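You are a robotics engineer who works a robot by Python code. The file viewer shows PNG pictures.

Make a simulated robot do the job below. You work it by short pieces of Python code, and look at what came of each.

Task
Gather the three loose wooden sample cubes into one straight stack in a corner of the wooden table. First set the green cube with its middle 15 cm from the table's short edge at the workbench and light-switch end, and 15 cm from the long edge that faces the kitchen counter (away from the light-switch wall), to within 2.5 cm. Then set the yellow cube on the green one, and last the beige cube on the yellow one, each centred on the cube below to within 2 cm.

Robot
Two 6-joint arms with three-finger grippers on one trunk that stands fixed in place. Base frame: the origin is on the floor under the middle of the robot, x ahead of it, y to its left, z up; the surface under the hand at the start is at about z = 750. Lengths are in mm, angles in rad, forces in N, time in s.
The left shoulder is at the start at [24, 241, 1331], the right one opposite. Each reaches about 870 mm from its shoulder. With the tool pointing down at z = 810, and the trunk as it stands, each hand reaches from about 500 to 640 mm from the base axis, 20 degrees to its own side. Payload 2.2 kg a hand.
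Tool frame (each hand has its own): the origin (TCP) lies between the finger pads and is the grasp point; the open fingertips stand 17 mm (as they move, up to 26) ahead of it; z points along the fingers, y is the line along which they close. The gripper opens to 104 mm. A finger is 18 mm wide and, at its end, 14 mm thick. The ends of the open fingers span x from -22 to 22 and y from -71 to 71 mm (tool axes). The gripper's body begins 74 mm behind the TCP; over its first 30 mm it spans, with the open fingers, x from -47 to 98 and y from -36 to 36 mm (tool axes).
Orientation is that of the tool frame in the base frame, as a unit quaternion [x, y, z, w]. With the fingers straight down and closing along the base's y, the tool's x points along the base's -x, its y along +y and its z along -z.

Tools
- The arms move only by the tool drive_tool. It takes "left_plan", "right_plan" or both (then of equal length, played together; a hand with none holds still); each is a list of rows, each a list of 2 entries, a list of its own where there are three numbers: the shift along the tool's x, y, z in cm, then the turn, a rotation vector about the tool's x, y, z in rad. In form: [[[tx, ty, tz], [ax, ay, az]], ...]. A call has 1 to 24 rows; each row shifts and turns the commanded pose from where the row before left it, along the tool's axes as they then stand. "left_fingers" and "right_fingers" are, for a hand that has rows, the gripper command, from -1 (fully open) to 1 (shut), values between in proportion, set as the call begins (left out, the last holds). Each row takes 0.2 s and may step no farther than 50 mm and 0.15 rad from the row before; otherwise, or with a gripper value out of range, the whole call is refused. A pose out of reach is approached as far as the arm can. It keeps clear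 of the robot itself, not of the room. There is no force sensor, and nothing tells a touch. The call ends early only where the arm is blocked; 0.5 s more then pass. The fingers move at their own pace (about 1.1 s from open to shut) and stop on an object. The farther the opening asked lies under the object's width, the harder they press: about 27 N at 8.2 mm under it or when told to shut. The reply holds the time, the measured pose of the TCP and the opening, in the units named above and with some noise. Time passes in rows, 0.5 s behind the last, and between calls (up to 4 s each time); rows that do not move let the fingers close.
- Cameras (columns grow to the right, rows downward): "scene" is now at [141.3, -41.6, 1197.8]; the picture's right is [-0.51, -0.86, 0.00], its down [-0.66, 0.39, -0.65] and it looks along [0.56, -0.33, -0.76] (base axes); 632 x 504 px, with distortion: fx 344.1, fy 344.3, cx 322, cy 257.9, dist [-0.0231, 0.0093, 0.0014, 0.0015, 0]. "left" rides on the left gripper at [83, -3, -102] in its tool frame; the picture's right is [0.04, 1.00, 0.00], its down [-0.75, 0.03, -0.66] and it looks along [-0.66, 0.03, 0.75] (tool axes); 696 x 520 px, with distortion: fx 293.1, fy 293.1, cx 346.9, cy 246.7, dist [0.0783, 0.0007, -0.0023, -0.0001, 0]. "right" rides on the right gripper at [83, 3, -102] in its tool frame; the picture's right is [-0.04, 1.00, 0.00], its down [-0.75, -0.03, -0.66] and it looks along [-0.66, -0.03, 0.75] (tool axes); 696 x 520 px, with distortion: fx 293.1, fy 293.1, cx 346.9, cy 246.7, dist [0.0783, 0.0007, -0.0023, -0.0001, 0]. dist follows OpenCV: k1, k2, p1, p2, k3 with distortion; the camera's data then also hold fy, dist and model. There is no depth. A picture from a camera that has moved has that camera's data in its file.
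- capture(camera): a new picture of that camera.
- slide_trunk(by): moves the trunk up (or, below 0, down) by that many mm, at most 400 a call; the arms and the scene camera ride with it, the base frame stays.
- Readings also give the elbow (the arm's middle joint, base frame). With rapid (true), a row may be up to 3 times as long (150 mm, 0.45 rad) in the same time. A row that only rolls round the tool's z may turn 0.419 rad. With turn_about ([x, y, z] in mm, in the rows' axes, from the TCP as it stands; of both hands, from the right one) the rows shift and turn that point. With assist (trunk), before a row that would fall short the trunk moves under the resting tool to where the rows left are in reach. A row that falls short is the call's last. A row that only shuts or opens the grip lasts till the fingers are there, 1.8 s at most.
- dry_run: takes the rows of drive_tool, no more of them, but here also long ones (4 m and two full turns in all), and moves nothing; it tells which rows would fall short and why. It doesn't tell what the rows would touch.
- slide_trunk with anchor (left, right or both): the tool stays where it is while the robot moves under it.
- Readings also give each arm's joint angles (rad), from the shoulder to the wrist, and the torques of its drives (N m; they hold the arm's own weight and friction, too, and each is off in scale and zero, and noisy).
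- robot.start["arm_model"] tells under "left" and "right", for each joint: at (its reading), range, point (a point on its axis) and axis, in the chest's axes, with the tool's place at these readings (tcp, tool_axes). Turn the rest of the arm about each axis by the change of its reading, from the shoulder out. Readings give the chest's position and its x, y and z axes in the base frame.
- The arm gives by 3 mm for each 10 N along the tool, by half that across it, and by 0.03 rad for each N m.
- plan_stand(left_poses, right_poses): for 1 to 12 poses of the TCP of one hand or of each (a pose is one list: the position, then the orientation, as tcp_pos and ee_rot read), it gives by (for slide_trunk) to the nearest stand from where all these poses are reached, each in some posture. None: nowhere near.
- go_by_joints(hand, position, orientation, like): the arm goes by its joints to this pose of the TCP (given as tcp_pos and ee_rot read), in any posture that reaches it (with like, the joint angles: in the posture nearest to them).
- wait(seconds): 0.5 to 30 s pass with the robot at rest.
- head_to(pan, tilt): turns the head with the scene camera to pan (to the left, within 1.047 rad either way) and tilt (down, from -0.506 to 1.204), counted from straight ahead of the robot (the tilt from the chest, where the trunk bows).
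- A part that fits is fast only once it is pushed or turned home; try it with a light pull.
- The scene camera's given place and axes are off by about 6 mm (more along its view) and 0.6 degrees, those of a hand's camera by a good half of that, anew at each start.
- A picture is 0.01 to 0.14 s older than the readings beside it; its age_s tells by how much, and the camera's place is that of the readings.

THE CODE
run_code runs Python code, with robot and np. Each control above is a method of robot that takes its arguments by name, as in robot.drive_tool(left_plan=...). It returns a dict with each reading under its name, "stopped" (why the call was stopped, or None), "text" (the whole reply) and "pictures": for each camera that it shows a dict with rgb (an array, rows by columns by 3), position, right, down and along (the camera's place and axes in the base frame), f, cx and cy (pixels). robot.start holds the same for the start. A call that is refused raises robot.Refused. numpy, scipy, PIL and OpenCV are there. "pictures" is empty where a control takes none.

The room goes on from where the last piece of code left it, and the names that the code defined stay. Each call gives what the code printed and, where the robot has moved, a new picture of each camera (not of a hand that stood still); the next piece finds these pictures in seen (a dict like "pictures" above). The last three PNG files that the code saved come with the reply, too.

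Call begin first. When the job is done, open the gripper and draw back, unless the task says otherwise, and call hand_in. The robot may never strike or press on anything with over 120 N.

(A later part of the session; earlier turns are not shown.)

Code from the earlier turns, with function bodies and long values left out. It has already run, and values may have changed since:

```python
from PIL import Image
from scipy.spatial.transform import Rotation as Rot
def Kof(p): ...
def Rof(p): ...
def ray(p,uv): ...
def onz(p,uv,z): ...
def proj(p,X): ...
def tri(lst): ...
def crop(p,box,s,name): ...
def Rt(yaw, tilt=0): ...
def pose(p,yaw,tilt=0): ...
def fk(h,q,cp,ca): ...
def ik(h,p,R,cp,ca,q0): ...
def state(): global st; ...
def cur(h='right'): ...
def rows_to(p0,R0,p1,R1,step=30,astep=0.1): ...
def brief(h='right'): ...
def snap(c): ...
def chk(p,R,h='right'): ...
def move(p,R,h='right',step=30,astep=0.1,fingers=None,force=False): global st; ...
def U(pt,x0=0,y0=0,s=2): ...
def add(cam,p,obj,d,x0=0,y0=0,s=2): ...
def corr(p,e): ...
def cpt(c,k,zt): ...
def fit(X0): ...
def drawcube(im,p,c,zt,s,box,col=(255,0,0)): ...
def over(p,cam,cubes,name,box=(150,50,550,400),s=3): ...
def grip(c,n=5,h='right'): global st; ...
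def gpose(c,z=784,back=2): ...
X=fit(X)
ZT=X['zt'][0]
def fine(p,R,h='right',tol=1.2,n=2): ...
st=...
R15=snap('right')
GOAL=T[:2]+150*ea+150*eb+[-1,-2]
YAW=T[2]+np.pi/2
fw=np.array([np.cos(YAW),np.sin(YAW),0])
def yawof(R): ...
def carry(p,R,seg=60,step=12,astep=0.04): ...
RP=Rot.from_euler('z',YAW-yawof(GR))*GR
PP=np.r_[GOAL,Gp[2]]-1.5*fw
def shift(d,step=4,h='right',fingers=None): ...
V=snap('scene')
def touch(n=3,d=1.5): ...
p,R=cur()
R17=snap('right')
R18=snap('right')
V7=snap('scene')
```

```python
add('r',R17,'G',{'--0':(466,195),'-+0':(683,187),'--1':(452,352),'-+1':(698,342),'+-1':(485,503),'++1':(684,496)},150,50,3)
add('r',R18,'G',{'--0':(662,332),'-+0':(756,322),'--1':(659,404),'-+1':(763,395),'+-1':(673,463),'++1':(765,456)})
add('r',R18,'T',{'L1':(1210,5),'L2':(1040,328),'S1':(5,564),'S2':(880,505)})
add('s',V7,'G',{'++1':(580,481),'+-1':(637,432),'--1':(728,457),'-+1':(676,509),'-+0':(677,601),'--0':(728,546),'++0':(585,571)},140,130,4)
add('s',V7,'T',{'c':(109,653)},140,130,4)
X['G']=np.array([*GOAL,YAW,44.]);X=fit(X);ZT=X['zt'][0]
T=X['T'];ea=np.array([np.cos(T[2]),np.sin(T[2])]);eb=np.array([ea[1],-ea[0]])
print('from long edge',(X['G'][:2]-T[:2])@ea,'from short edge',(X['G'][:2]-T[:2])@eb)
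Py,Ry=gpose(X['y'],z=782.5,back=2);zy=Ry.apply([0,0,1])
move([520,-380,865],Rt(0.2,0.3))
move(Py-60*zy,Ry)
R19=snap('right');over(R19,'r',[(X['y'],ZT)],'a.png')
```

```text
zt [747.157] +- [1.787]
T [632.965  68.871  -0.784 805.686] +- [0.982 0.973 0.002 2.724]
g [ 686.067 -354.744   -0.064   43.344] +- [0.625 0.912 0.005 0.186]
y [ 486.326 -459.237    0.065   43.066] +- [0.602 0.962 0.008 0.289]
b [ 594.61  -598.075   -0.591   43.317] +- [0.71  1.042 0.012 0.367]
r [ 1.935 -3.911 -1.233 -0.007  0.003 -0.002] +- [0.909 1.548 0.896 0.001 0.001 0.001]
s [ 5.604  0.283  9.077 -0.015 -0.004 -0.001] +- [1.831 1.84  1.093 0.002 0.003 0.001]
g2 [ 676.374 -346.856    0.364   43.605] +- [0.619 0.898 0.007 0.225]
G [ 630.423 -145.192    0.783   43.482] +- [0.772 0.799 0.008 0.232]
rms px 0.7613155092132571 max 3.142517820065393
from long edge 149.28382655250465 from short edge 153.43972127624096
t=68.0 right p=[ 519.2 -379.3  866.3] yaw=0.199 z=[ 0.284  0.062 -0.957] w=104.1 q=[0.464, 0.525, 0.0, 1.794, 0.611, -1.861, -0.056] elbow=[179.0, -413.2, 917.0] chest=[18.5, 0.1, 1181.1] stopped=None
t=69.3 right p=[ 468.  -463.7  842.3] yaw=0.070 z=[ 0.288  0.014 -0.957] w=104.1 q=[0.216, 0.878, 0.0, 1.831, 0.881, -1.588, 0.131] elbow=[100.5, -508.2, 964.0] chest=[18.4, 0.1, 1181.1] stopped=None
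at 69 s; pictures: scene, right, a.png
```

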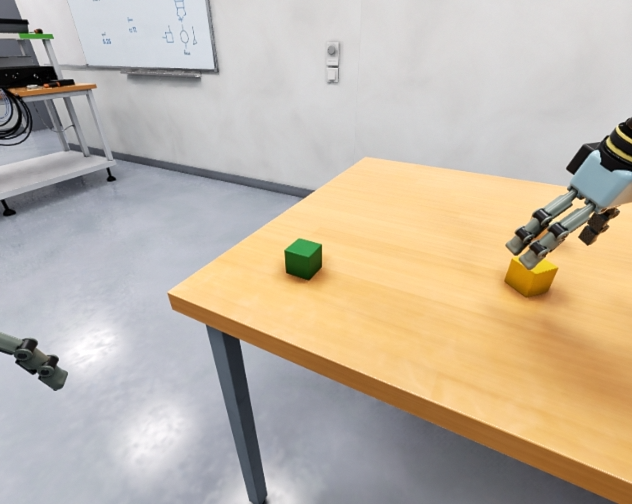

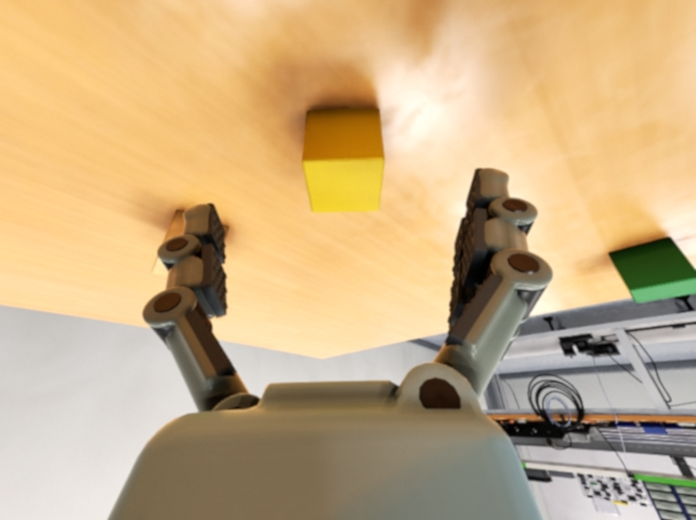

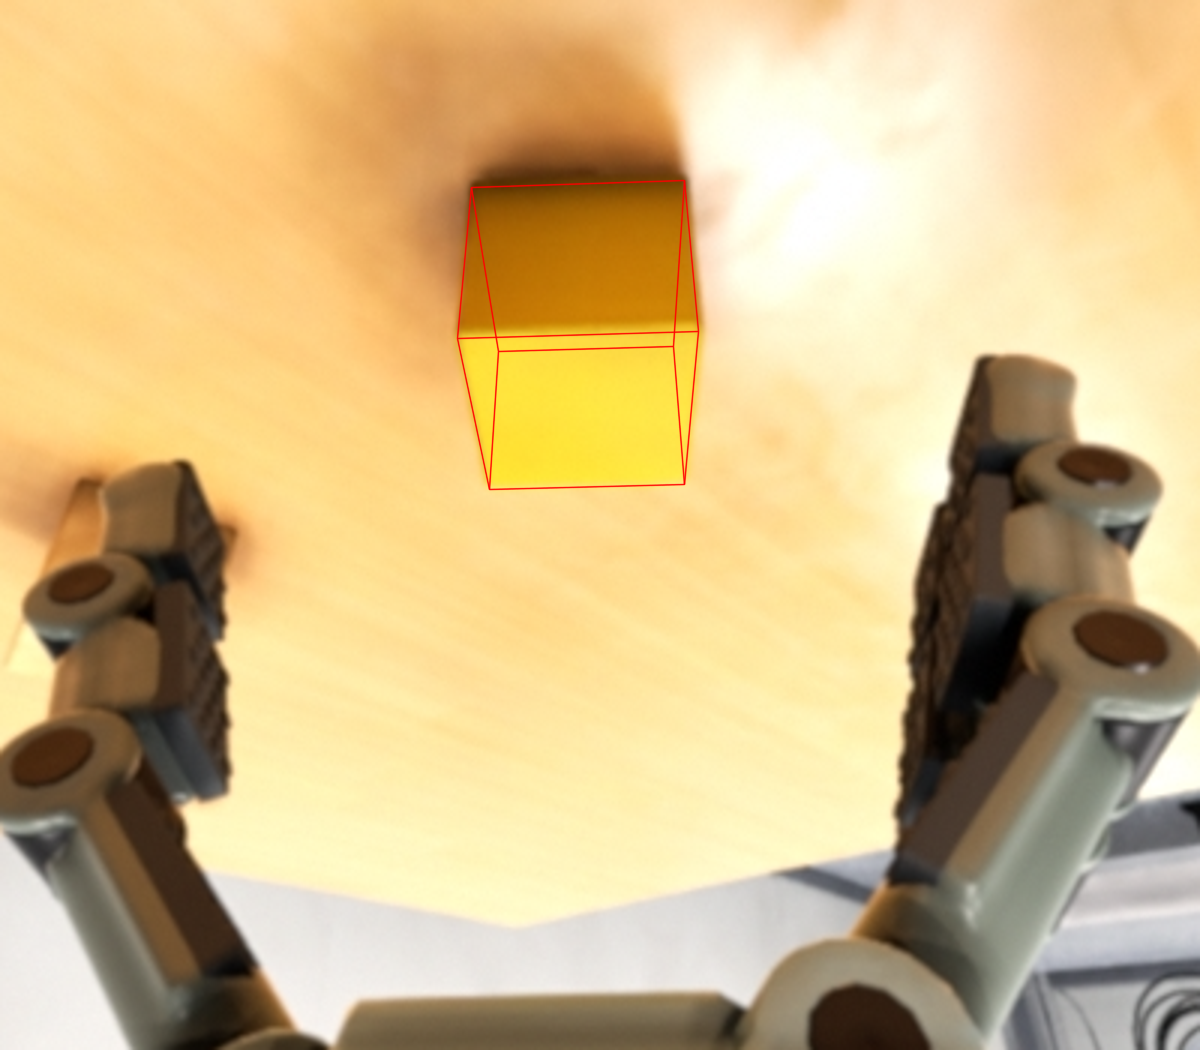

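```python
Py,Ry=gpose(X['y'],z=782.5,back=3)
move(Py-15*zy,Ry,step=15)
move(Py,Ry,step=6);fine(Py,Ry,tol=2,n=1)
grip(0.0,4);Ra=snap('right')
grip(1.0,6)
Yp,YR=cur();R20=snap('right')
move(Yp+[0,0,25],YR,step=8)
st=robot.wait(seconds=1.5);print(st['right_width'])
R21=snap('right')
Image.fromarray(np.hstack([r_['rgb'][120:350,200:490] for r_ in (R15,R20,R21)])).resize((290*6,460),Image.BICUBIC).save('a.png')
```

```text
t=70.7 right p=[ 477.6 -459.3  796.5] yaw=0.065 z=[ 0.296  0.023 -0.955] w=104.1 q=[0.213, 0.763, 0.0, 1.737, 0.773, -1.531, 0.054] elbow=[101.0, -477.7, 932.7] chest=[18.3, -0.0, 1181.2] stopped=None
t=71.8 right p=[ 484.2 -459.1  784.1] yaw=0.062 z=[ 0.292  0.013 -0.956] w=104.1 q=[0.229, 0.719, 0.0, 1.695, 0.726, -1.524, 0.019] elbow=[112.0, -465.2, 927.8] chest=[18.4, -0.0, 1181.2] stopped=None
t=73.3 right p=[ 484.3 -458.   781. ] yaw=0.064 z=[ 0.296  0.014 -0.955] w=51.5 q=[0.225, 0.719, 0.0, 1.698, 0.723, -1.517, 0.021] elbow=[107.4, -462.5, 930.7] chest=[18.4, -0.0, 1181.1] stopped=None
t=75.1 right p=[ 485.4 -458.4  782.3] yaw=0.066 z=[ 0.298  0.014 -0.954] w=44.7 q=[0.225, 0.719, 0.0, 1.698, 0.723, -1.518, 0.021] elbow=[107.4, -462.5, 930.7] chest=[18.3, 0.1, 1181.2] stopped=None
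t=76.4 right p=[ 484.5 -457.9  807.9] yaw=0.066 z=[ 0.296  0.014 -0.955] w=44.7 q=[0.243, 0.757, 0.0, 1.74, 0.763, -1.564, 0.054] elbow=[110.9, -477.1, 937.8] chest=[18.5, -0.1, 1181.1] stopped=None
44.7
at 78 s; pictures: scene, right, a.png
```

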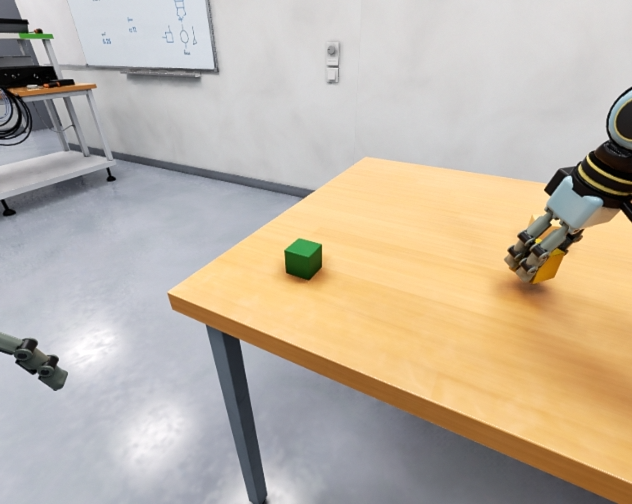

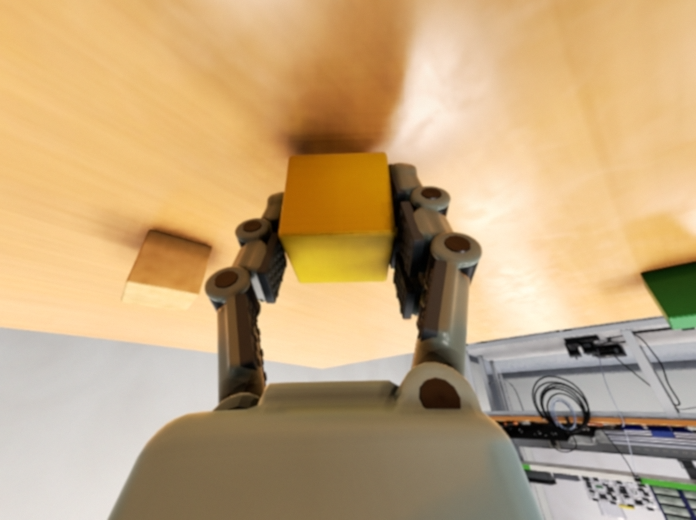

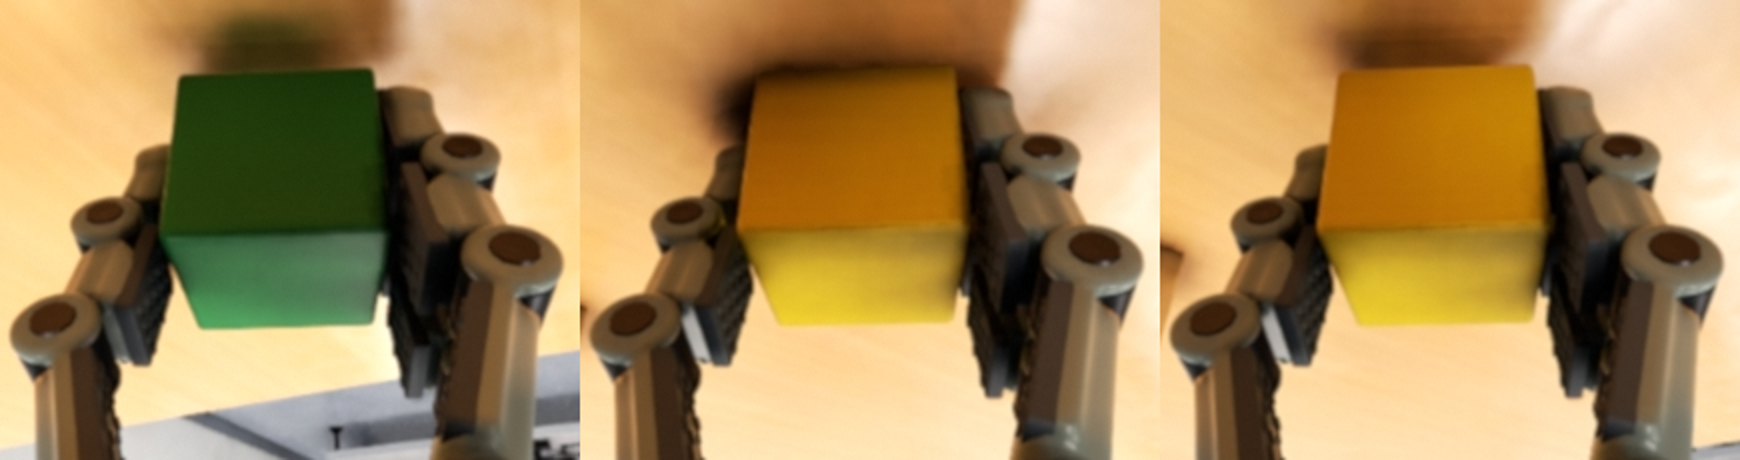

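```python
RP2=Rot.from_euler('z',YAW-yawof(YR))*YR
PP2=np.array([629.8,-145.5,781.7+45])+0.7*fw
carry([560,-255,810],Rot.from_euler('z',-0.15)*RP2)
carry([580,-215,847],RP2)
carry(PP2+[0,0,18],RP2)
move(PP2+[0,0,8],RP2,step=4)
R22=snap('right');V=snap('scene');crop(V,(240,170,380,300),6,'b.png');crop(R22,(200,60,490,350),3,'a.png')
```

```text
t=79.2 right p=[ 502.1 -409.   808.2] yaw=0.205 z=[ 0.287  0.052 -0.957] w=44.7 q=[0.325, 0.593, 0.0, 1.744, 0.651, -1.669, -0.096] elbow=[138.4, -434.7, 909.7] chest=[18.5, 0.1, 1181.1] stopped=None
t=80.6 right p=[ 524.6 -355.6  809.4] yaw=0.351 z=[ 0.283  0.101 -0.954] w=44.7 q=[0.401, 0.429, 0.0, 1.721, 0.539, -1.742, -0.255] elbow=[168.6, -384.1, 891.5] chest=[18.6, 0.1, 1181.1] stopped=None
t=82.0 right p=[ 540.6 -305.2  810.1] yaw=0.496 z=[ 0.269  0.138 -0.953] w=44.7 q=[0.459, 0.281, 0.0, 1.689, 0.428, -1.791, -0.412] elbow=[191.6, -338.6, 887.0] chest=[18.6, 0.1, 1181.1] stopped=None
t=83.4 right p=[ 559.7 -254.3  808.7] yaw=0.633 z=[ 0.245  0.172 -0.954] w=44.7 q=[0.527, 0.14, 0.0, 1.613, 0.321, -1.815, -0.564] elbow=[214.3, -288.5, 887.2] chest=[18.6, 0.2, 1181.1] stopped=None
t=84.8 right p=[ 580.1 -215.   848.9] yaw=0.784 z=[ 0.21   0.207 -0.956] w=44.7 q=[0.646, 0.049, 0.0, 1.559, 0.269, -1.908, -0.689] elbow=[251.5, -258.9, 910.6] chest=[18.6, 0.2, 1181.1] stopped=None
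t=86.1 right p=[ 605.7 -181.8  846.5] yaw=0.797 z=[ 0.213  0.208 -0.955] w=44.7 q=[0.71, -0.038, 0.0, 1.436, 0.18, -1.848, -0.707] elbow=[269.8, -229.9, 923.0] chest=[18.5, -0.0, 1181.1] stopped=None
t=87.2 right p=[ 629.4 -144.   844.1] yaw=0.786 z=[ 0.218  0.212 -0.953] w=44.7 q=[0.778, -0.113, 0.0, 1.3, 0.115, -1.773, -0.686] elbow=[281.4, -198.2, 939.1] chest=[18.6, 0.2, 1181.1] stopped=None
t=88.2 right p=[ 630.6 -144.9  835.7] yaw=0.775 z=[ 0.218  0.203 -0.955] w=44.7 q=[0.773, -0.115, 0.0, 1.279, 0.103, -1.751, -0.682] elbow=[281.9, -199.8, 938.2] chest=[18.6, -0.0, 1181.1] stopped=None
at 88 s; pictures: scene, right, b.png, a.png
```

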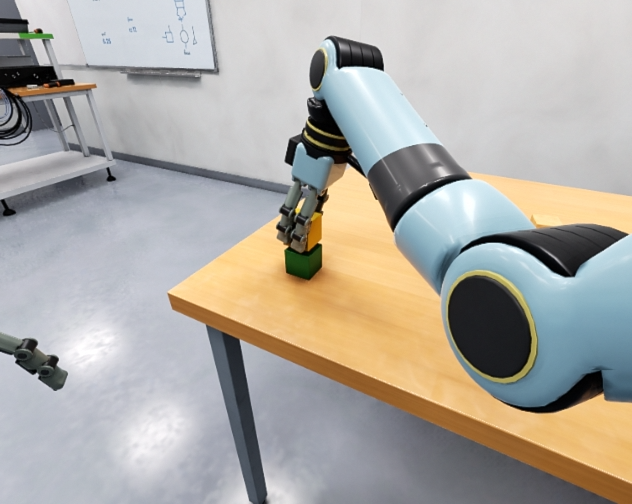

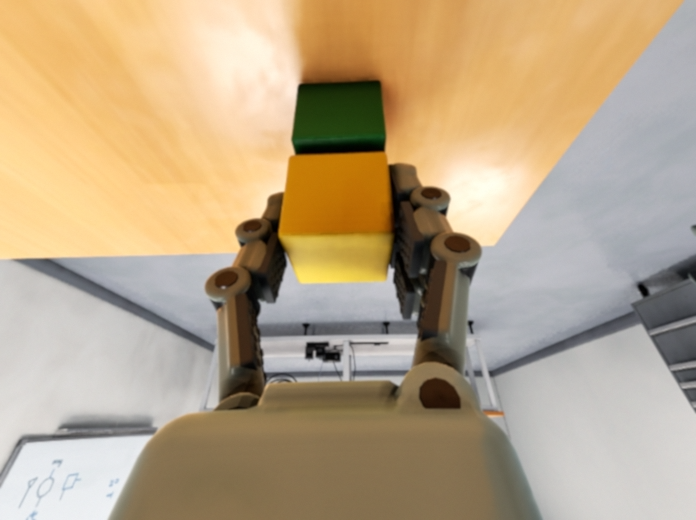

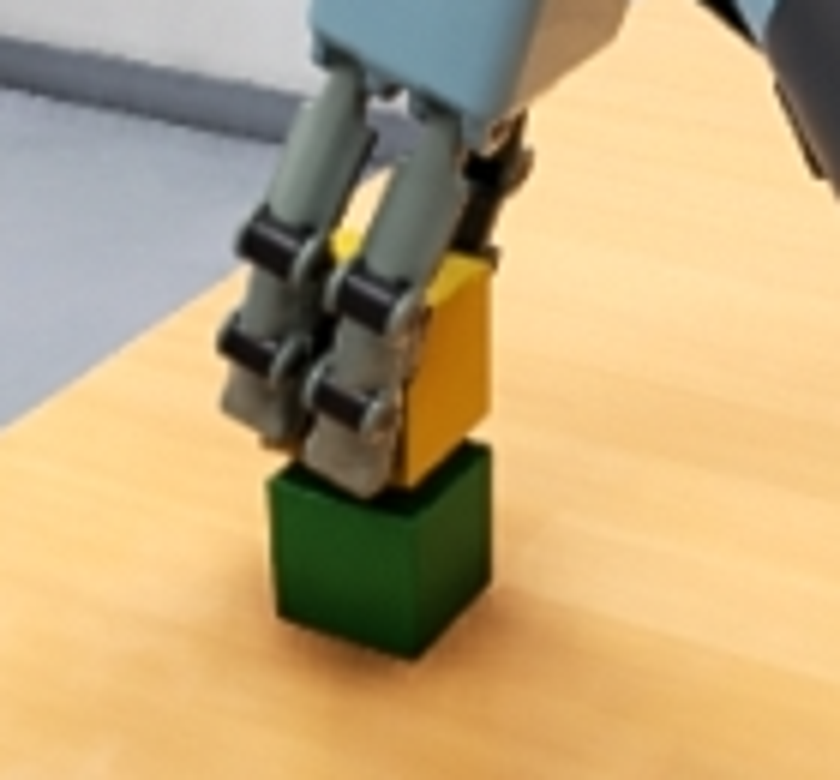

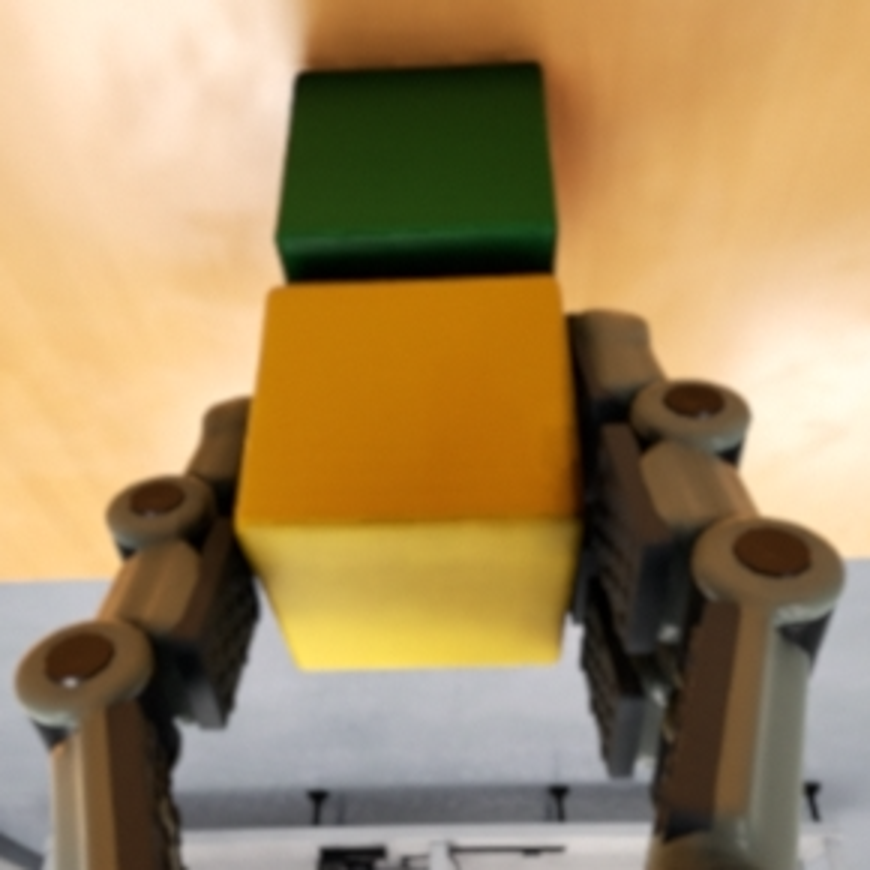

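```python
move(PP2+[0,0,3]-0.7*fw,RP2,step=3);print(st['right_joint torques'])
print(touch(6))
R23=snap('right');V=snap('scene');crop(V,(240,170,380,300),6,'b.png');crop(R23,(200,60,490,350),3,'a.png')
```

```text
t=89.2 right p=[ 630.  -144.8  829.1] yaw=0.797 z=[ 0.209  0.206 -0.956] w=44.7 q=[0.77, -0.112, 0.0, 1.265, 0.11, -1.738, -0.703] elbow=[279.5, -203.1, 937.3] chest=[18.5, 0.1, 1181.1] stopped=None
[21.64, -1.87, 1.42, 8.62, 0.38, 0.38, -0.08]
t=89.8 right p=[ 629.9 -146.4  828.6] yaw=0.794 z=[ 0.212  0.205 -0.956] w=44.7 q=[0.768, -0.113, 0.0, 1.267, 0.11, -1.737, -0.702] elbow=[279.3, -200.7, 934.0] chest=[18.5, 0.1, 1181.1] stopped=None
[21.5  -2.74  1.23  8.51  0.32  0.35 -0.06] [-0.14 -0.87 -0.19 -0.11 -0.06 -0.03  0.02]
t=90.2 right p=[ 629.4 -145.   827.9] yaw=0.794 z=[ 0.211  0.207 -0.955] w=44.7 q=[0.77, -0.113, 0.0, 1.262, 0.11, -1.733, -0.703] elbow=[280.2, -204.5, 938.1] chest=[18.4, 0.1, 1181.2] stopped=None
[19.85 -1.78  1.41  7.76  0.22  0.4  -0.12] [-1.79  0.09 -0.01 -0.86 -0.16  0.02 -0.04]
True
at 90 s; pictures: scene, right, b.png, a.png
```

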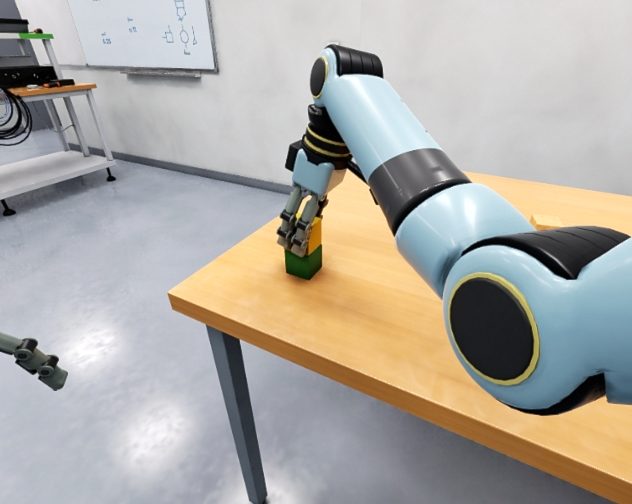

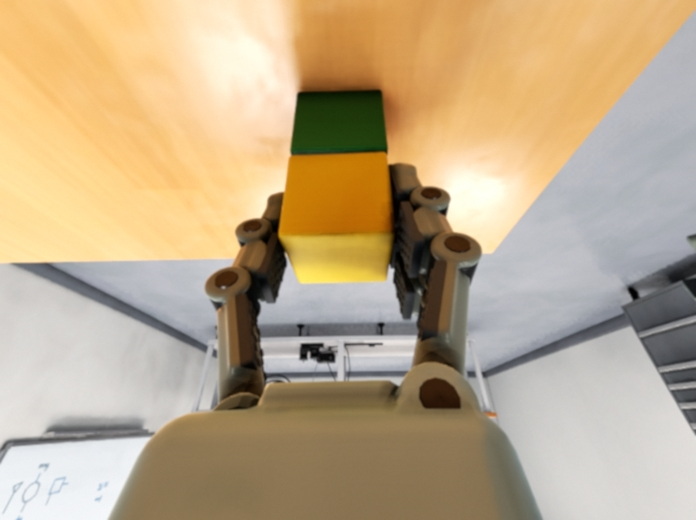

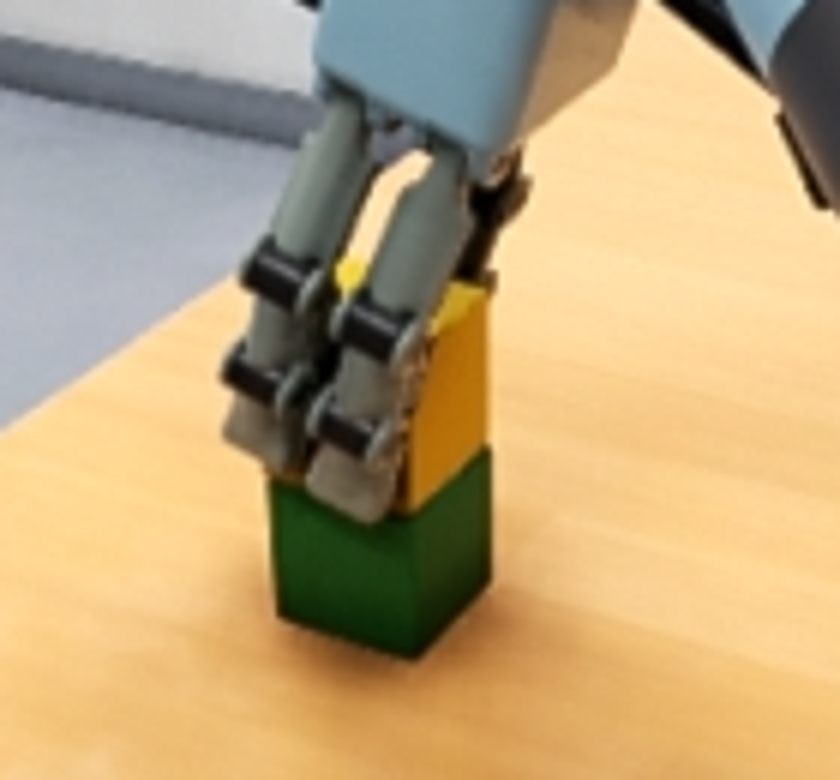

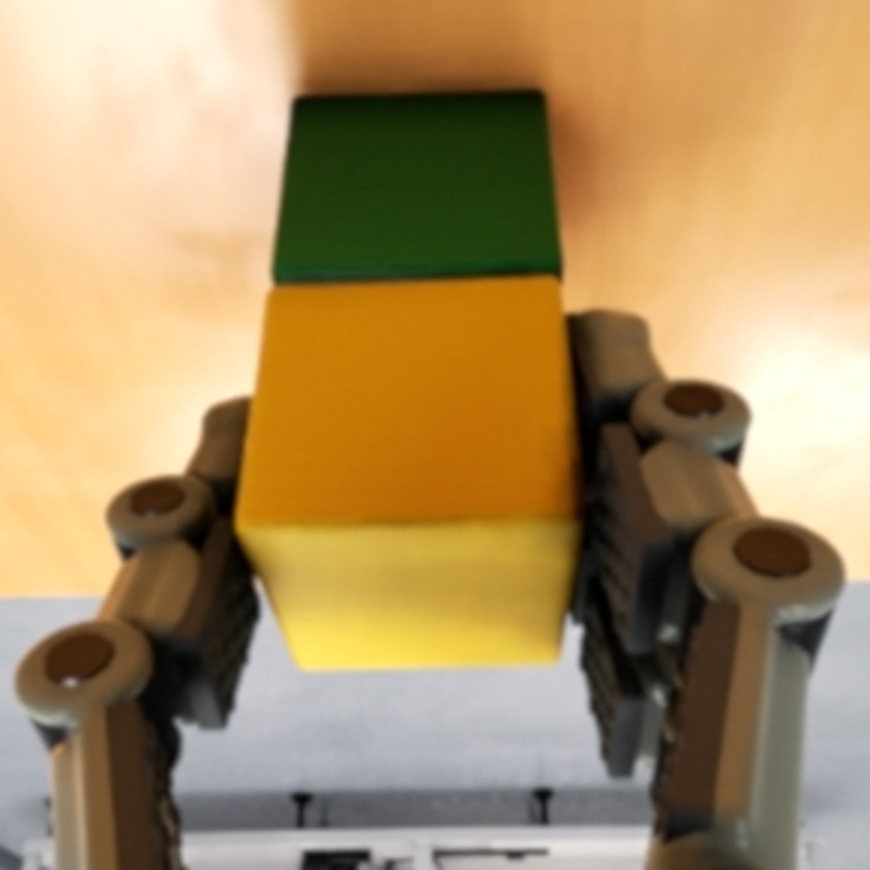

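```python
Pyel,Ryel=cur()
grip(-0.1,4);grip(-1,4)
p,R=cur();move(p-55*R.apply([0,0,1]),R,step=15)
R24=snap('right')
move([585,-250,880],Rt(0.5,0.3),step=20)
V8=snap('scene');crop(V8,(240,170,380,300),6,'b.png')
Pb,Rb_=gpose(X['b'],z=782.5,back=3);zb=Rb_.apply([0,0,1])
move([570,-480,870],Rt(-0.3,0.3))
move(Pb-60*zb,Rb_)
R25=snap('right');over(R25,'r',[(X['b'],ZT)],'a.png')
```

```text
t=91.4 right p=[ 630.8 -144.3  826.6] yaw=0.795 z=[ 0.213  0.208 -0.955] w=57.1 q=[0.77, -0.112, 0.0, 1.26, 0.11, -1.73, -0.703] elbow=[280.2, -204.5, 938.1] chest=[18.5, 0.1, 1181.1] stopped=None
t=92.8 right p=[ 630.4 -144.8  826.5] yaw=0.795 z=[ 0.212  0.205 -0.955] w=103.9 q=[0.768, -0.112, 0.0, 1.262, 0.112, -1.731, -0.703] elbow=[280.2, -204.5, 938.1] chest=[18.5, 0.1, 1181.1] stopped=None
t=94.0 right p=[ 617.2 -157.8  880.6] yaw=0.795 z=[ 0.212  0.209 -0.954] w=103.9 q=[0.787, -0.094, 0.0, 1.405, 0.134, -1.892, -0.684] elbow=[286.1, -204.3, 941.0] chest=[18.4, 0.1, 1181.2] stopped=None
t=95.4 right p=[ 584.5 -249.   877.3] yaw=0.495 z=[ 0.266  0.143 -0.953] w=103.9 q=[0.67, 0.108, 0.0, 1.616, 0.264, -1.939, -0.415] elbow=[255.9, -279.2, 916.4] chest=[18.4, 0.2, 1181.2] stopped=None
t=97.6 right p=[ 570.8 -478.7  874.5] yaw=-0.296 z=[ 0.279 -0.086 -0.956] w=103.9 q=[0.644, 0.571, 0.0, 1.464, 0.468, -1.765, 0.209] elbow=[220.3, -425.0, 954.7] chest=[18.6, 0.3, 1181.1] stopped=None
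t=98.8 right p=[ 578.7 -586.6  837.9] yaw=-0.594 z=[ 0.244 -0.168 -0.955] w=103.9 q=[0.733, 0.648, 0.0, 1.101, 0.426, -1.553, 0.297] elbow=[234.1, -448.6, 983.3] chest=[18.5, -0.0, 1181.1] stopped=None
at 99 s; pictures: scene, right, b.png, a.png
```

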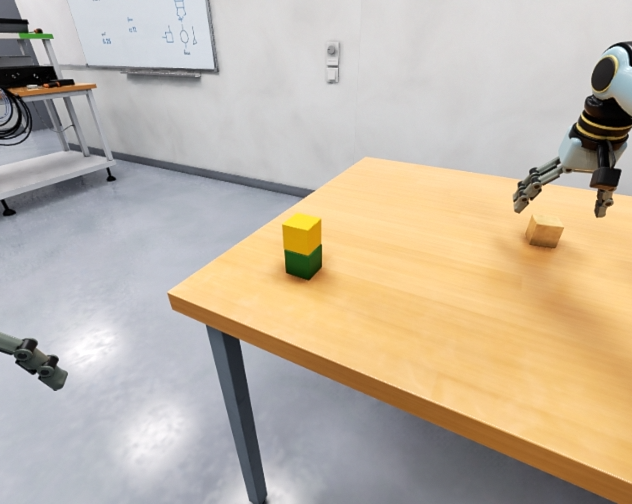

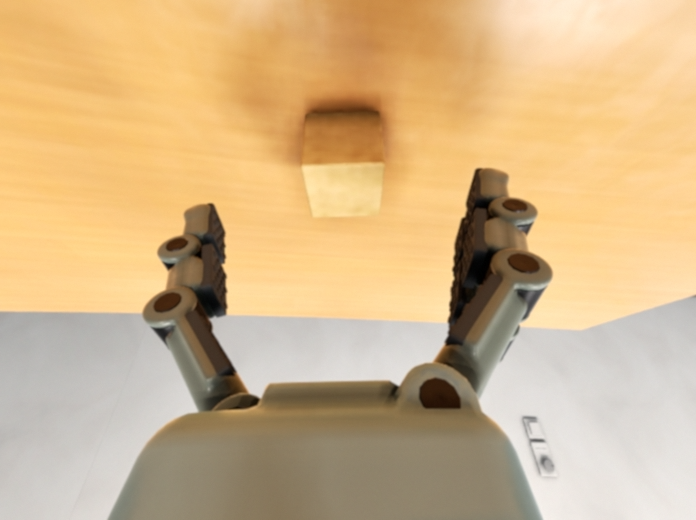

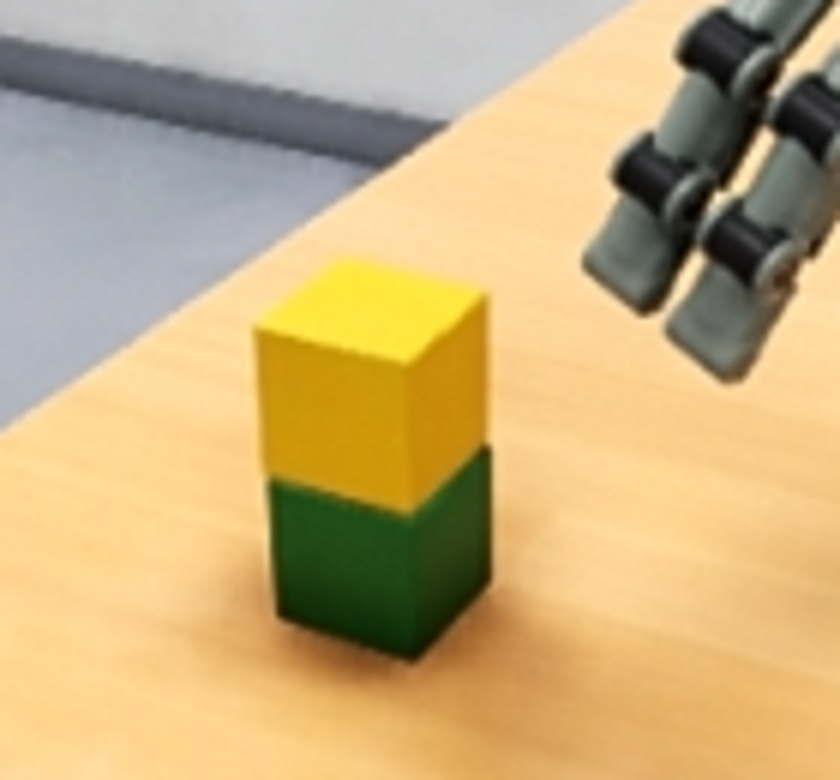

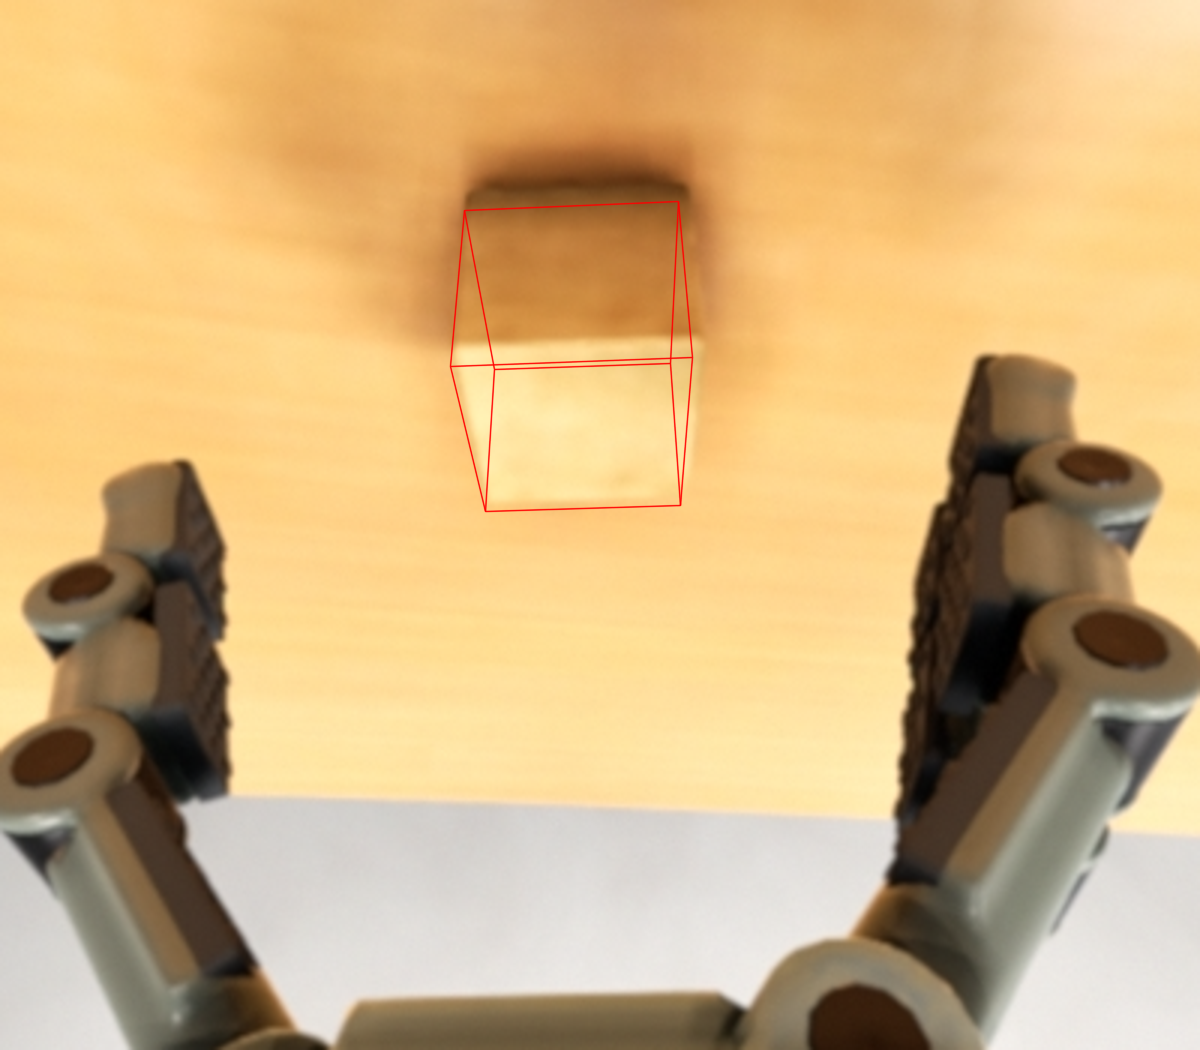

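```python
q=corr(R25,X['r'])
top=onz(q,[U(pt,150,50,3) for pt in [(456,346),(704,338),(488,502),(690,495)]],ZT+43.5);cb=top.mean(0);print(cb,X['b'])
bb=np.array([cb[0],cb[1],X['b'][2],44])
Pb,Rb_=gpose(bb,z=782.5,back=3)
move(Pb-15*zb,Rb_,step=15)
move(Pb,Rb_,step=6);fine(Pb,Rb_,tol=2,n=1)
grip(0.0,4);Ra=snap('right')
grip(1.0,6)
Bp,BR=cur();R26=snap('right')
move(Bp+[0,0,25],BR,step=8)
st=robot.wait(seconds=1.5);print(st['right_width'])
R27=snap('right')
Image.fromarray(np.hstack([r_['rgb'][120:350,200:490] for r_ in (R21,R26,R27)])).resize((290*6,460),Image.BICUBIC).save('a.png')
```

```text
[ 592.144 -594.372  790.657] [ 594.61  -598.075   -0.591   43.317]
t=99.8 right p=[ 584.4 -590.2  795.9] yaw=-0.589 z=[ 0.242 -0.164 -0.956] w=103.9 q=[0.744, 0.609, 0.0, 0.967, 0.394, -1.433, 0.251] elbow=[234.7, -437.5, 979.1] chest=[18.5, -0.0, 1181.2] stopped=None
t=100.8 right p=[ 590.7 -593.   783.4] yaw=-0.590 z=[ 0.241 -0.166 -0.956] w=103.9 q=[0.775, 0.593, 0.0, 0.883, 0.374, -1.381, 0.225] elbow=[245.2, -432.2, 981.5] chest=[18.4, -0.0, 1181.2] stopped=None
t=102.1 right p=[ 590.5 -593.3  783.1] yaw=-0.590 z=[ 0.241 -0.166 -0.956] w=51.7 q=[0.775, 0.593, 0.0, 0.883, 0.374, -1.381, 0.225] elbow=[245.2, -432.2, 981.5] chest=[18.5, -0.1, 1181.1] stopped=None
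t=103.9 right p=[ 590.6 -593.2  783.6] yaw=-0.586 z=[ 0.249 -0.168 -0.954] w=44.8 q=[0.766, 0.595, 0.0, 0.894, 0.375, -1.377, 0.23] elbow=[243.7, -436.1, 980.0] chest=[18.4, -0.0, 1181.2] stopped=None
t=105.1 right p=[ 589.3 -595.3  807.2] yaw=-0.588 z=[ 0.247 -0.168 -0.954] w=44.8 q=[0.775, 0.613, 0.0, 0.951, 0.386, -1.443, 0.241] elbow=[240.6, -440.4, 987.0] chest=[18.4, -0.0, 1181.2] stopped=None
44.8
at 107 s; pictures: scene, right, a.png
```

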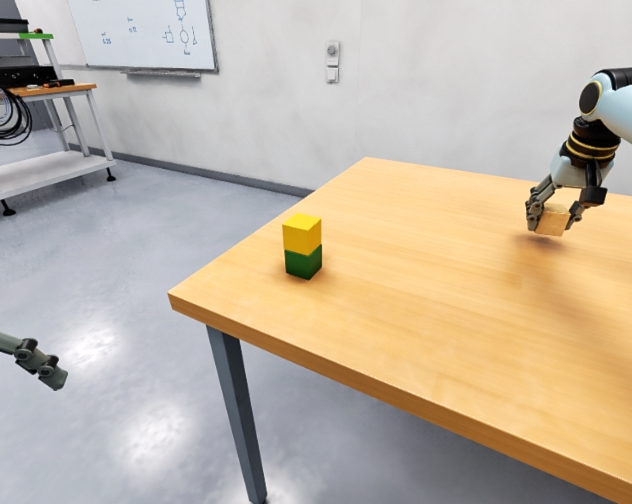

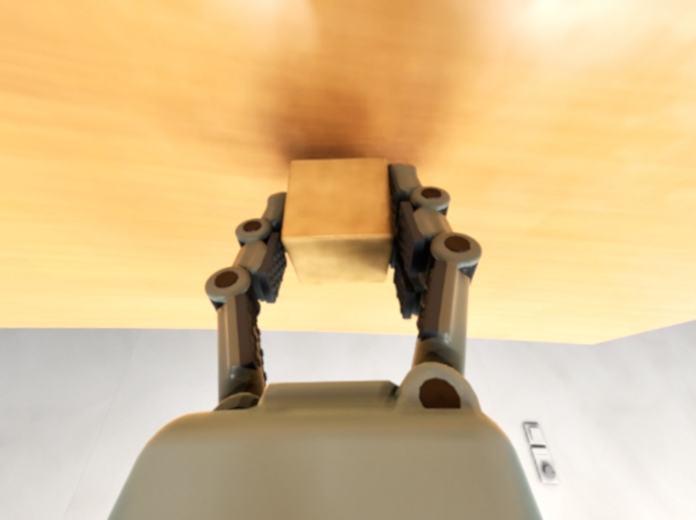

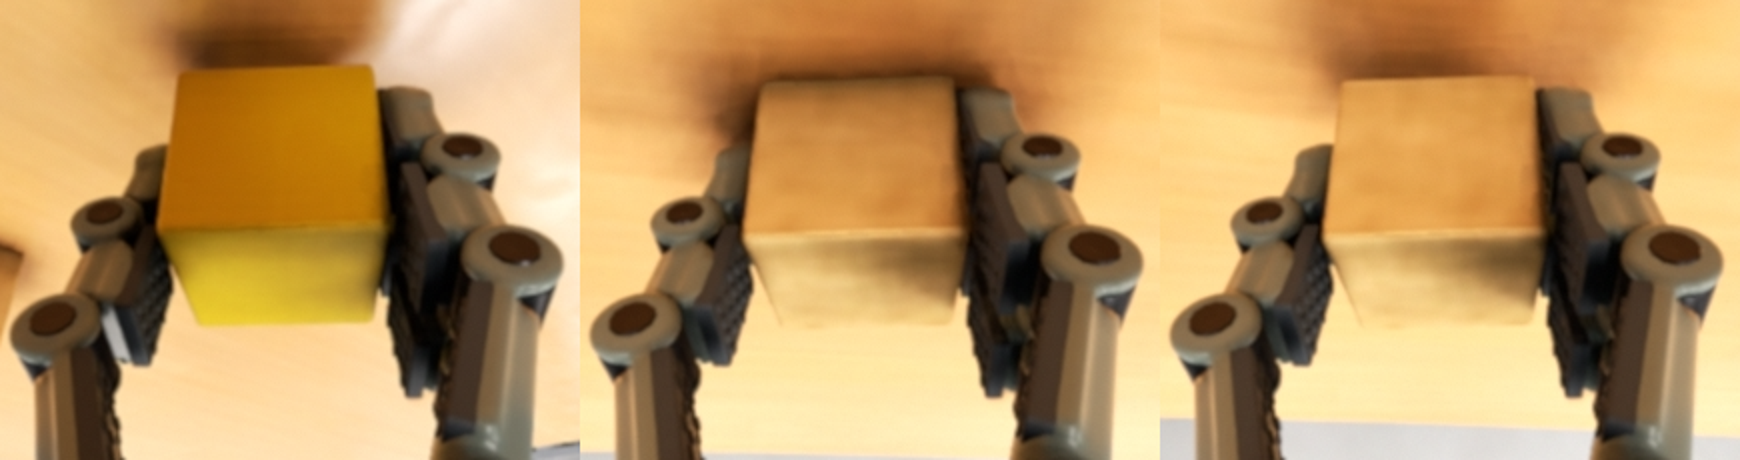

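```python
RP3=Rot.from_euler('z',YAW-yawof(BR))*BR
PP3=np.array([629.6,-145.3,828+45+1])-2.8*fw
chk([630,-280,894],RP3);chk(PP3+[0,0,20],RP3)
carry([630,-290,812],Rot.from_euler('z',-0.2)*RP3)
carry([630,-275,893],RP3)
carry(PP3+[0,0,19],RP3)
move(PP3+[0,0,8],RP3,step=4)
R28=snap('right');V=snap('scene');crop(V,(230,150,380,290),6,'b.png');crop(R28,(200,20,490,310),3,'a.png')
```

```text
ik [630, -280, 894] [ 0.85   0.186  0.     1.319  0.389 -1.886 -0.743] 0.0 [ 297. -305.  962.]
ik [ 627.622 -147.282  894.   ] [ 0.838 -0.112  0.     1.355  0.123 -1.89  -0.666] 0.0 [ 297. -203.  956.]
t=107.9 right p=[ 596.3 -543.7  809.8] yaw=-0.398 z=[ 0.275 -0.118 -0.954] w=44.8 q=[0.716, 0.567, 0.0, 1.094, 0.414, -1.497, 0.136] elbow=[235.5, -423.7, 967.1] chest=[18.5, -0.0, 1181.1] stopped=None
t=109.6 right p=[ 602.6 -493.6  807.1] yaw=-0.194 z=[ 0.295 -0.055 -0.954] w=44.8 q=[0.686, 0.513, 0.0, 1.185, 0.433, -1.538, 0.002] elbow=[236.8, -412.8, 952.1] chest=[18.4, -0.2, 1181.1] stopped=None
t=111.0 right p=[ 609.8 -442.9  811.1] yaw=-0.005 z=[ 0.297 -0.007 -0.955] w=44.8 q=[0.682, 0.438, 0.0, 1.248, 0.408, -1.587, -0.133] elbow=[244.0, -388.2, 942.2] chest=[18.5, -0.1, 1181.1] stopped=None
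t=112.6 right p=[ 616.5 -390.8  809.3] yaw=0.198 z=[ 0.296  0.057 -0.953] w=44.8 q=[0.686, 0.356, 0.0, 1.281, 0.394, -1.618, -0.286] elbow=[246.0, -361.1, 937.3] chest=[18.6, -0.0, 1181.1] stopped=None
t=114.1 right p=[ 623.  -342.8  812. ] yaw=0.388 z=[ 0.277  0.109 -0.955] w=44.8 q=[0.707, 0.269, 0.0, 1.286, 0.363, -1.656, -0.44] elbow=[259.2, -332.1, 932.3] chest=[18.5, -0.1, 1181.1] stopped=None
t=115.5 right p=[ 631.2 -287.4  810.9] yaw=0.589 z=[ 0.249  0.166 -0.954] w=44.8 q=[0.737, 0.175, 0.0, 1.258, 0.328, -1.681, -0.602] elbow=[270.9, -299.5, 932.2] chest=[18.6, 0.1, 1181.1] stopped=None
t=116.8 right p=[ 629.7 -282.3  854.1] yaw=0.687 z=[ 0.233  0.188 -0.954] w=44.8 q=[0.787, 0.178, 0.0, 1.307, 0.356, -1.792, -0.668] elbow=[281.2, -304.1, 945.1] chest=[18.5, -0.0, 1181.1] stopped=None
t=117.9 right p=[ 629.1 -274.9  893.3] yaw=0.787 z=[ 0.214  0.215 -0.953] w=44.8 q=[0.848, 0.178, 0.0, 1.325, 0.387, -1.888, -0.738] elbow=[295.7, -299.0, 959.6] chest=[18.5, 0.1, 1181.2] stopped=None
t=119.1 right p=[ 628.1 -231.7  892. ] yaw=0.787 z=[ 0.215  0.213 -0.953] w=44.8 q=[0.838, 0.086, 0.0, 1.353, 0.305, -1.895, -0.71] elbow=[296.8, -269.3, 956.4] chest=[18.5, 0.2, 1181.1] stopped=None
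t=120.3 right p=[ 629.5 -189.7  893.3] yaw=0.790 z=[ 0.214  0.216 -0.953] w=44.8 q=[0.841, -0.014, 0.0, 1.356, 0.216, -1.897, -0.686] elbow=[298.3, -236.1, 956.2] chest=[18.5, 0.3, 1181.1] stopped=None
t=121.5 right p=[ 627.3 -148.8  893.6] yaw=0.789 z=[ 0.209  0.209 -0.955] w=44.8 q=[0.841, -0.112, 0.0, 1.353, 0.12, -1.895, -0.668] elbow=[299.7, -202.8, 955.1] chest=[18.6, 0.3, 1181.1] stopped=None
t=122.5 right p=[ 628.3 -146.3  880.8] yaw=0.779 z=[ 0.217  0.205 -0.954] w=44.8 q=[0.819, -0.117, 0.0, 1.353, 0.11, -1.864, -0.668] elbow=[292.9, -201.4, 948.3] chest=[18.6, 0.1, 1181.1] stopped=None
at 122 s; pictures: scene, right, b.png, a.png
```

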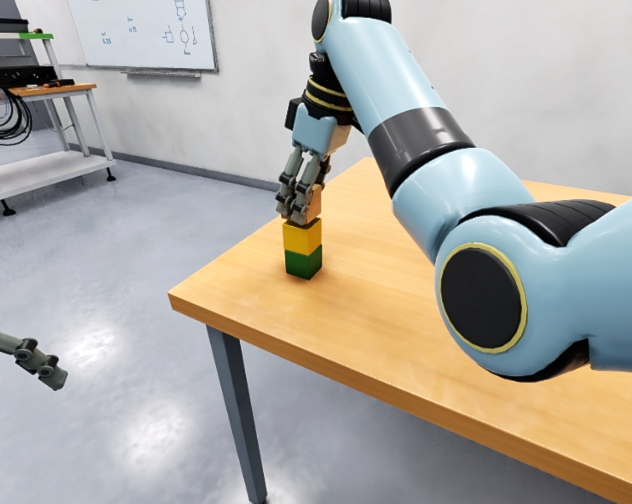

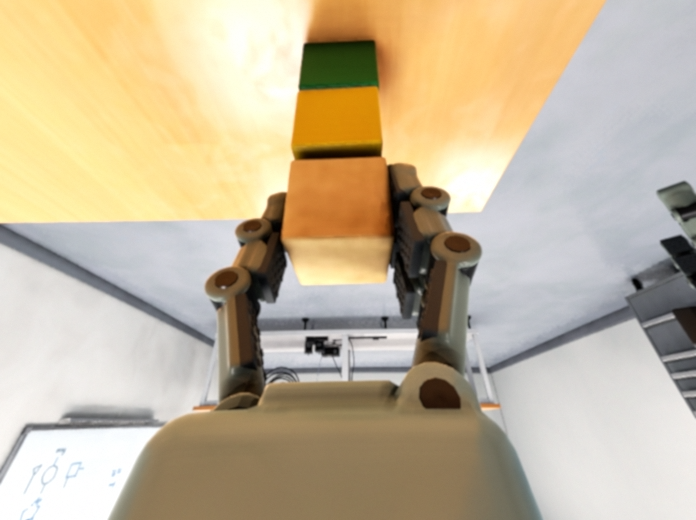

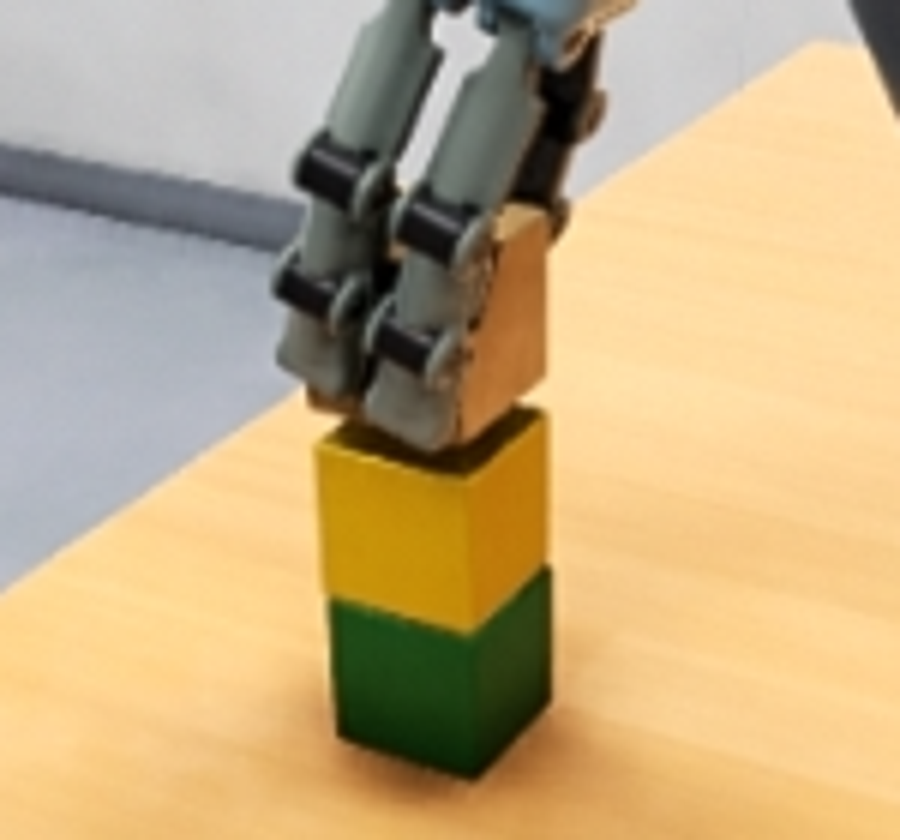

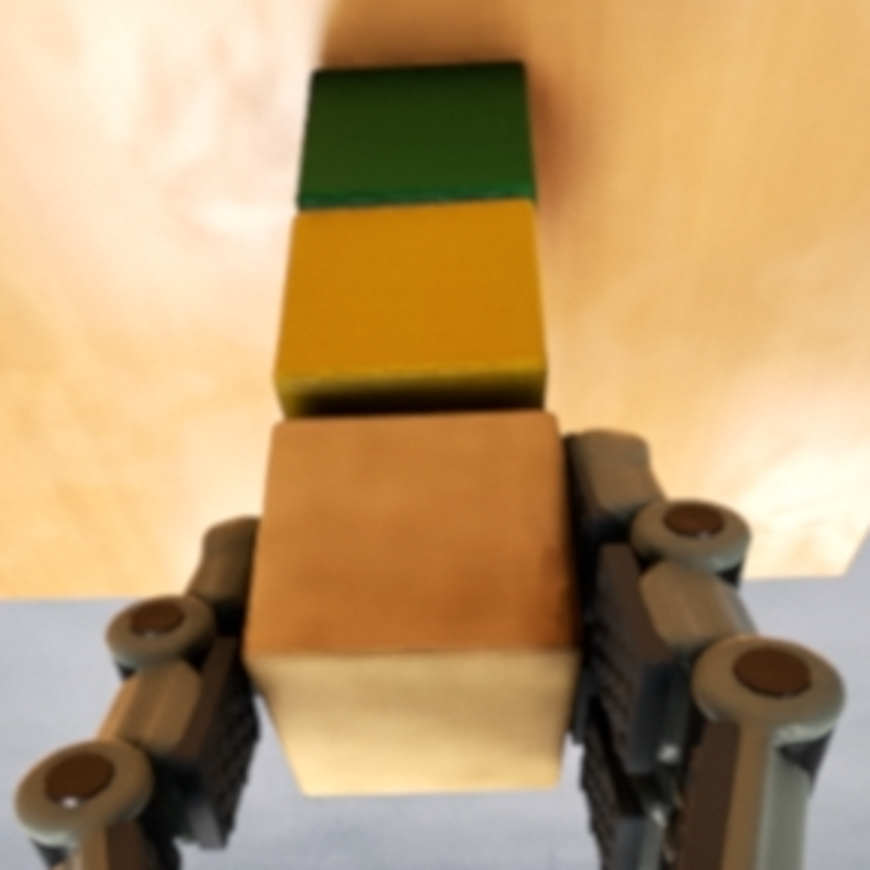

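```python
move(PP3+[0,0,2.5]-0.5*fw,RP3,step=3);print(st['right_joint torques'])
print(touch(6))
R29=snap('right');V=snap('scene');crop(V,(230,150,380,290),6,'b.png');crop(R29,(200,20,490,310),3,'a.png')
```

```text
t=123.3 right p=[ 627.  -148.6  876.2] yaw=0.789 z=[ 0.219  0.215 -0.952] w=44.8 q=[0.81, -0.106, 0.0, 1.353, 0.127, -1.855, -0.675] elbow=[290.6, -203.4, 947.3] chest=[18.6, 0.2, 1181.1] stopped=None
[21.15, -1.79, 1.37, 8.63, 0.38, 0.4, -0.06]
t=123.8 right p=[ 627.  -148.7  875.7] yaw=0.789 z=[ 0.219  0.215 -0.952] w=44.8 q=[0.81, -0.106, 0.0, 1.347, 0.127, -1.85, -0.677] elbow=[289.8, -203.8, 947.5] chest=[18.5, 0.1, 1181.1] stopped=None
[20.82 -1.72  1.23  8.27  0.36  0.4  -0.09] [-0.33  0.07 -0.14 -0.36 -0.02  0.   -0.03]
t=124.3 right p=[ 628.2 -147.6  873.4] yaw=0.789 z=[ 0.219  0.215 -0.952] w=44.8 q=[0.806, -0.108, 0.0, 1.347, 0.126, -1.847, -0.677] elbow=[290.0, -202.8, 949.8] chest=[18.6, 0.1, 1181.1] stopped=None
[20.98 -2.7   1.38  8.38  0.3   0.43 -0.07] [-0.17 -0.91  0.01 -0.25 -0.08  0.03 -0.01]
t=124.7 right p=[ 627.9 -147.3  873.2] yaw=0.789 z=[ 0.219  0.215 -0.952] w=44.8 q=[0.805, -0.108, 0.0, 1.349, 0.126, -1.847, -0.677] elbow=[287.3, -204.5, 948.7] chest=[18.5, 0.1, 1181.2] stopped=None
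[20.05 -2.87  1.15  8.18  0.23  0.15 -0.09] [-1.1  -1.08 -0.22 -0.45 -0.15 -0.25 -0.03]
t=125.0 right p=[ 627.8 -147.4  873.1] yaw=0.789 z=[ 0.219  0.215 -0.952] w=44.8 q=[0.806, -0.108, 0.0, 1.346, 0.127, -1.845, -0.677] elbow=[291.3, -200.3, 949.0] chest=[18.0, 0.2, 1181.2] stopped=None
[17.86 -0.92  1.3   7.1  -0.03  0.28 -0.1 ] [-3.29  0.87 -0.07 -1.53 -0.41 -0.12 -0.04]
True
at 125 s; pictures: scene, right, b.png, a.png
```

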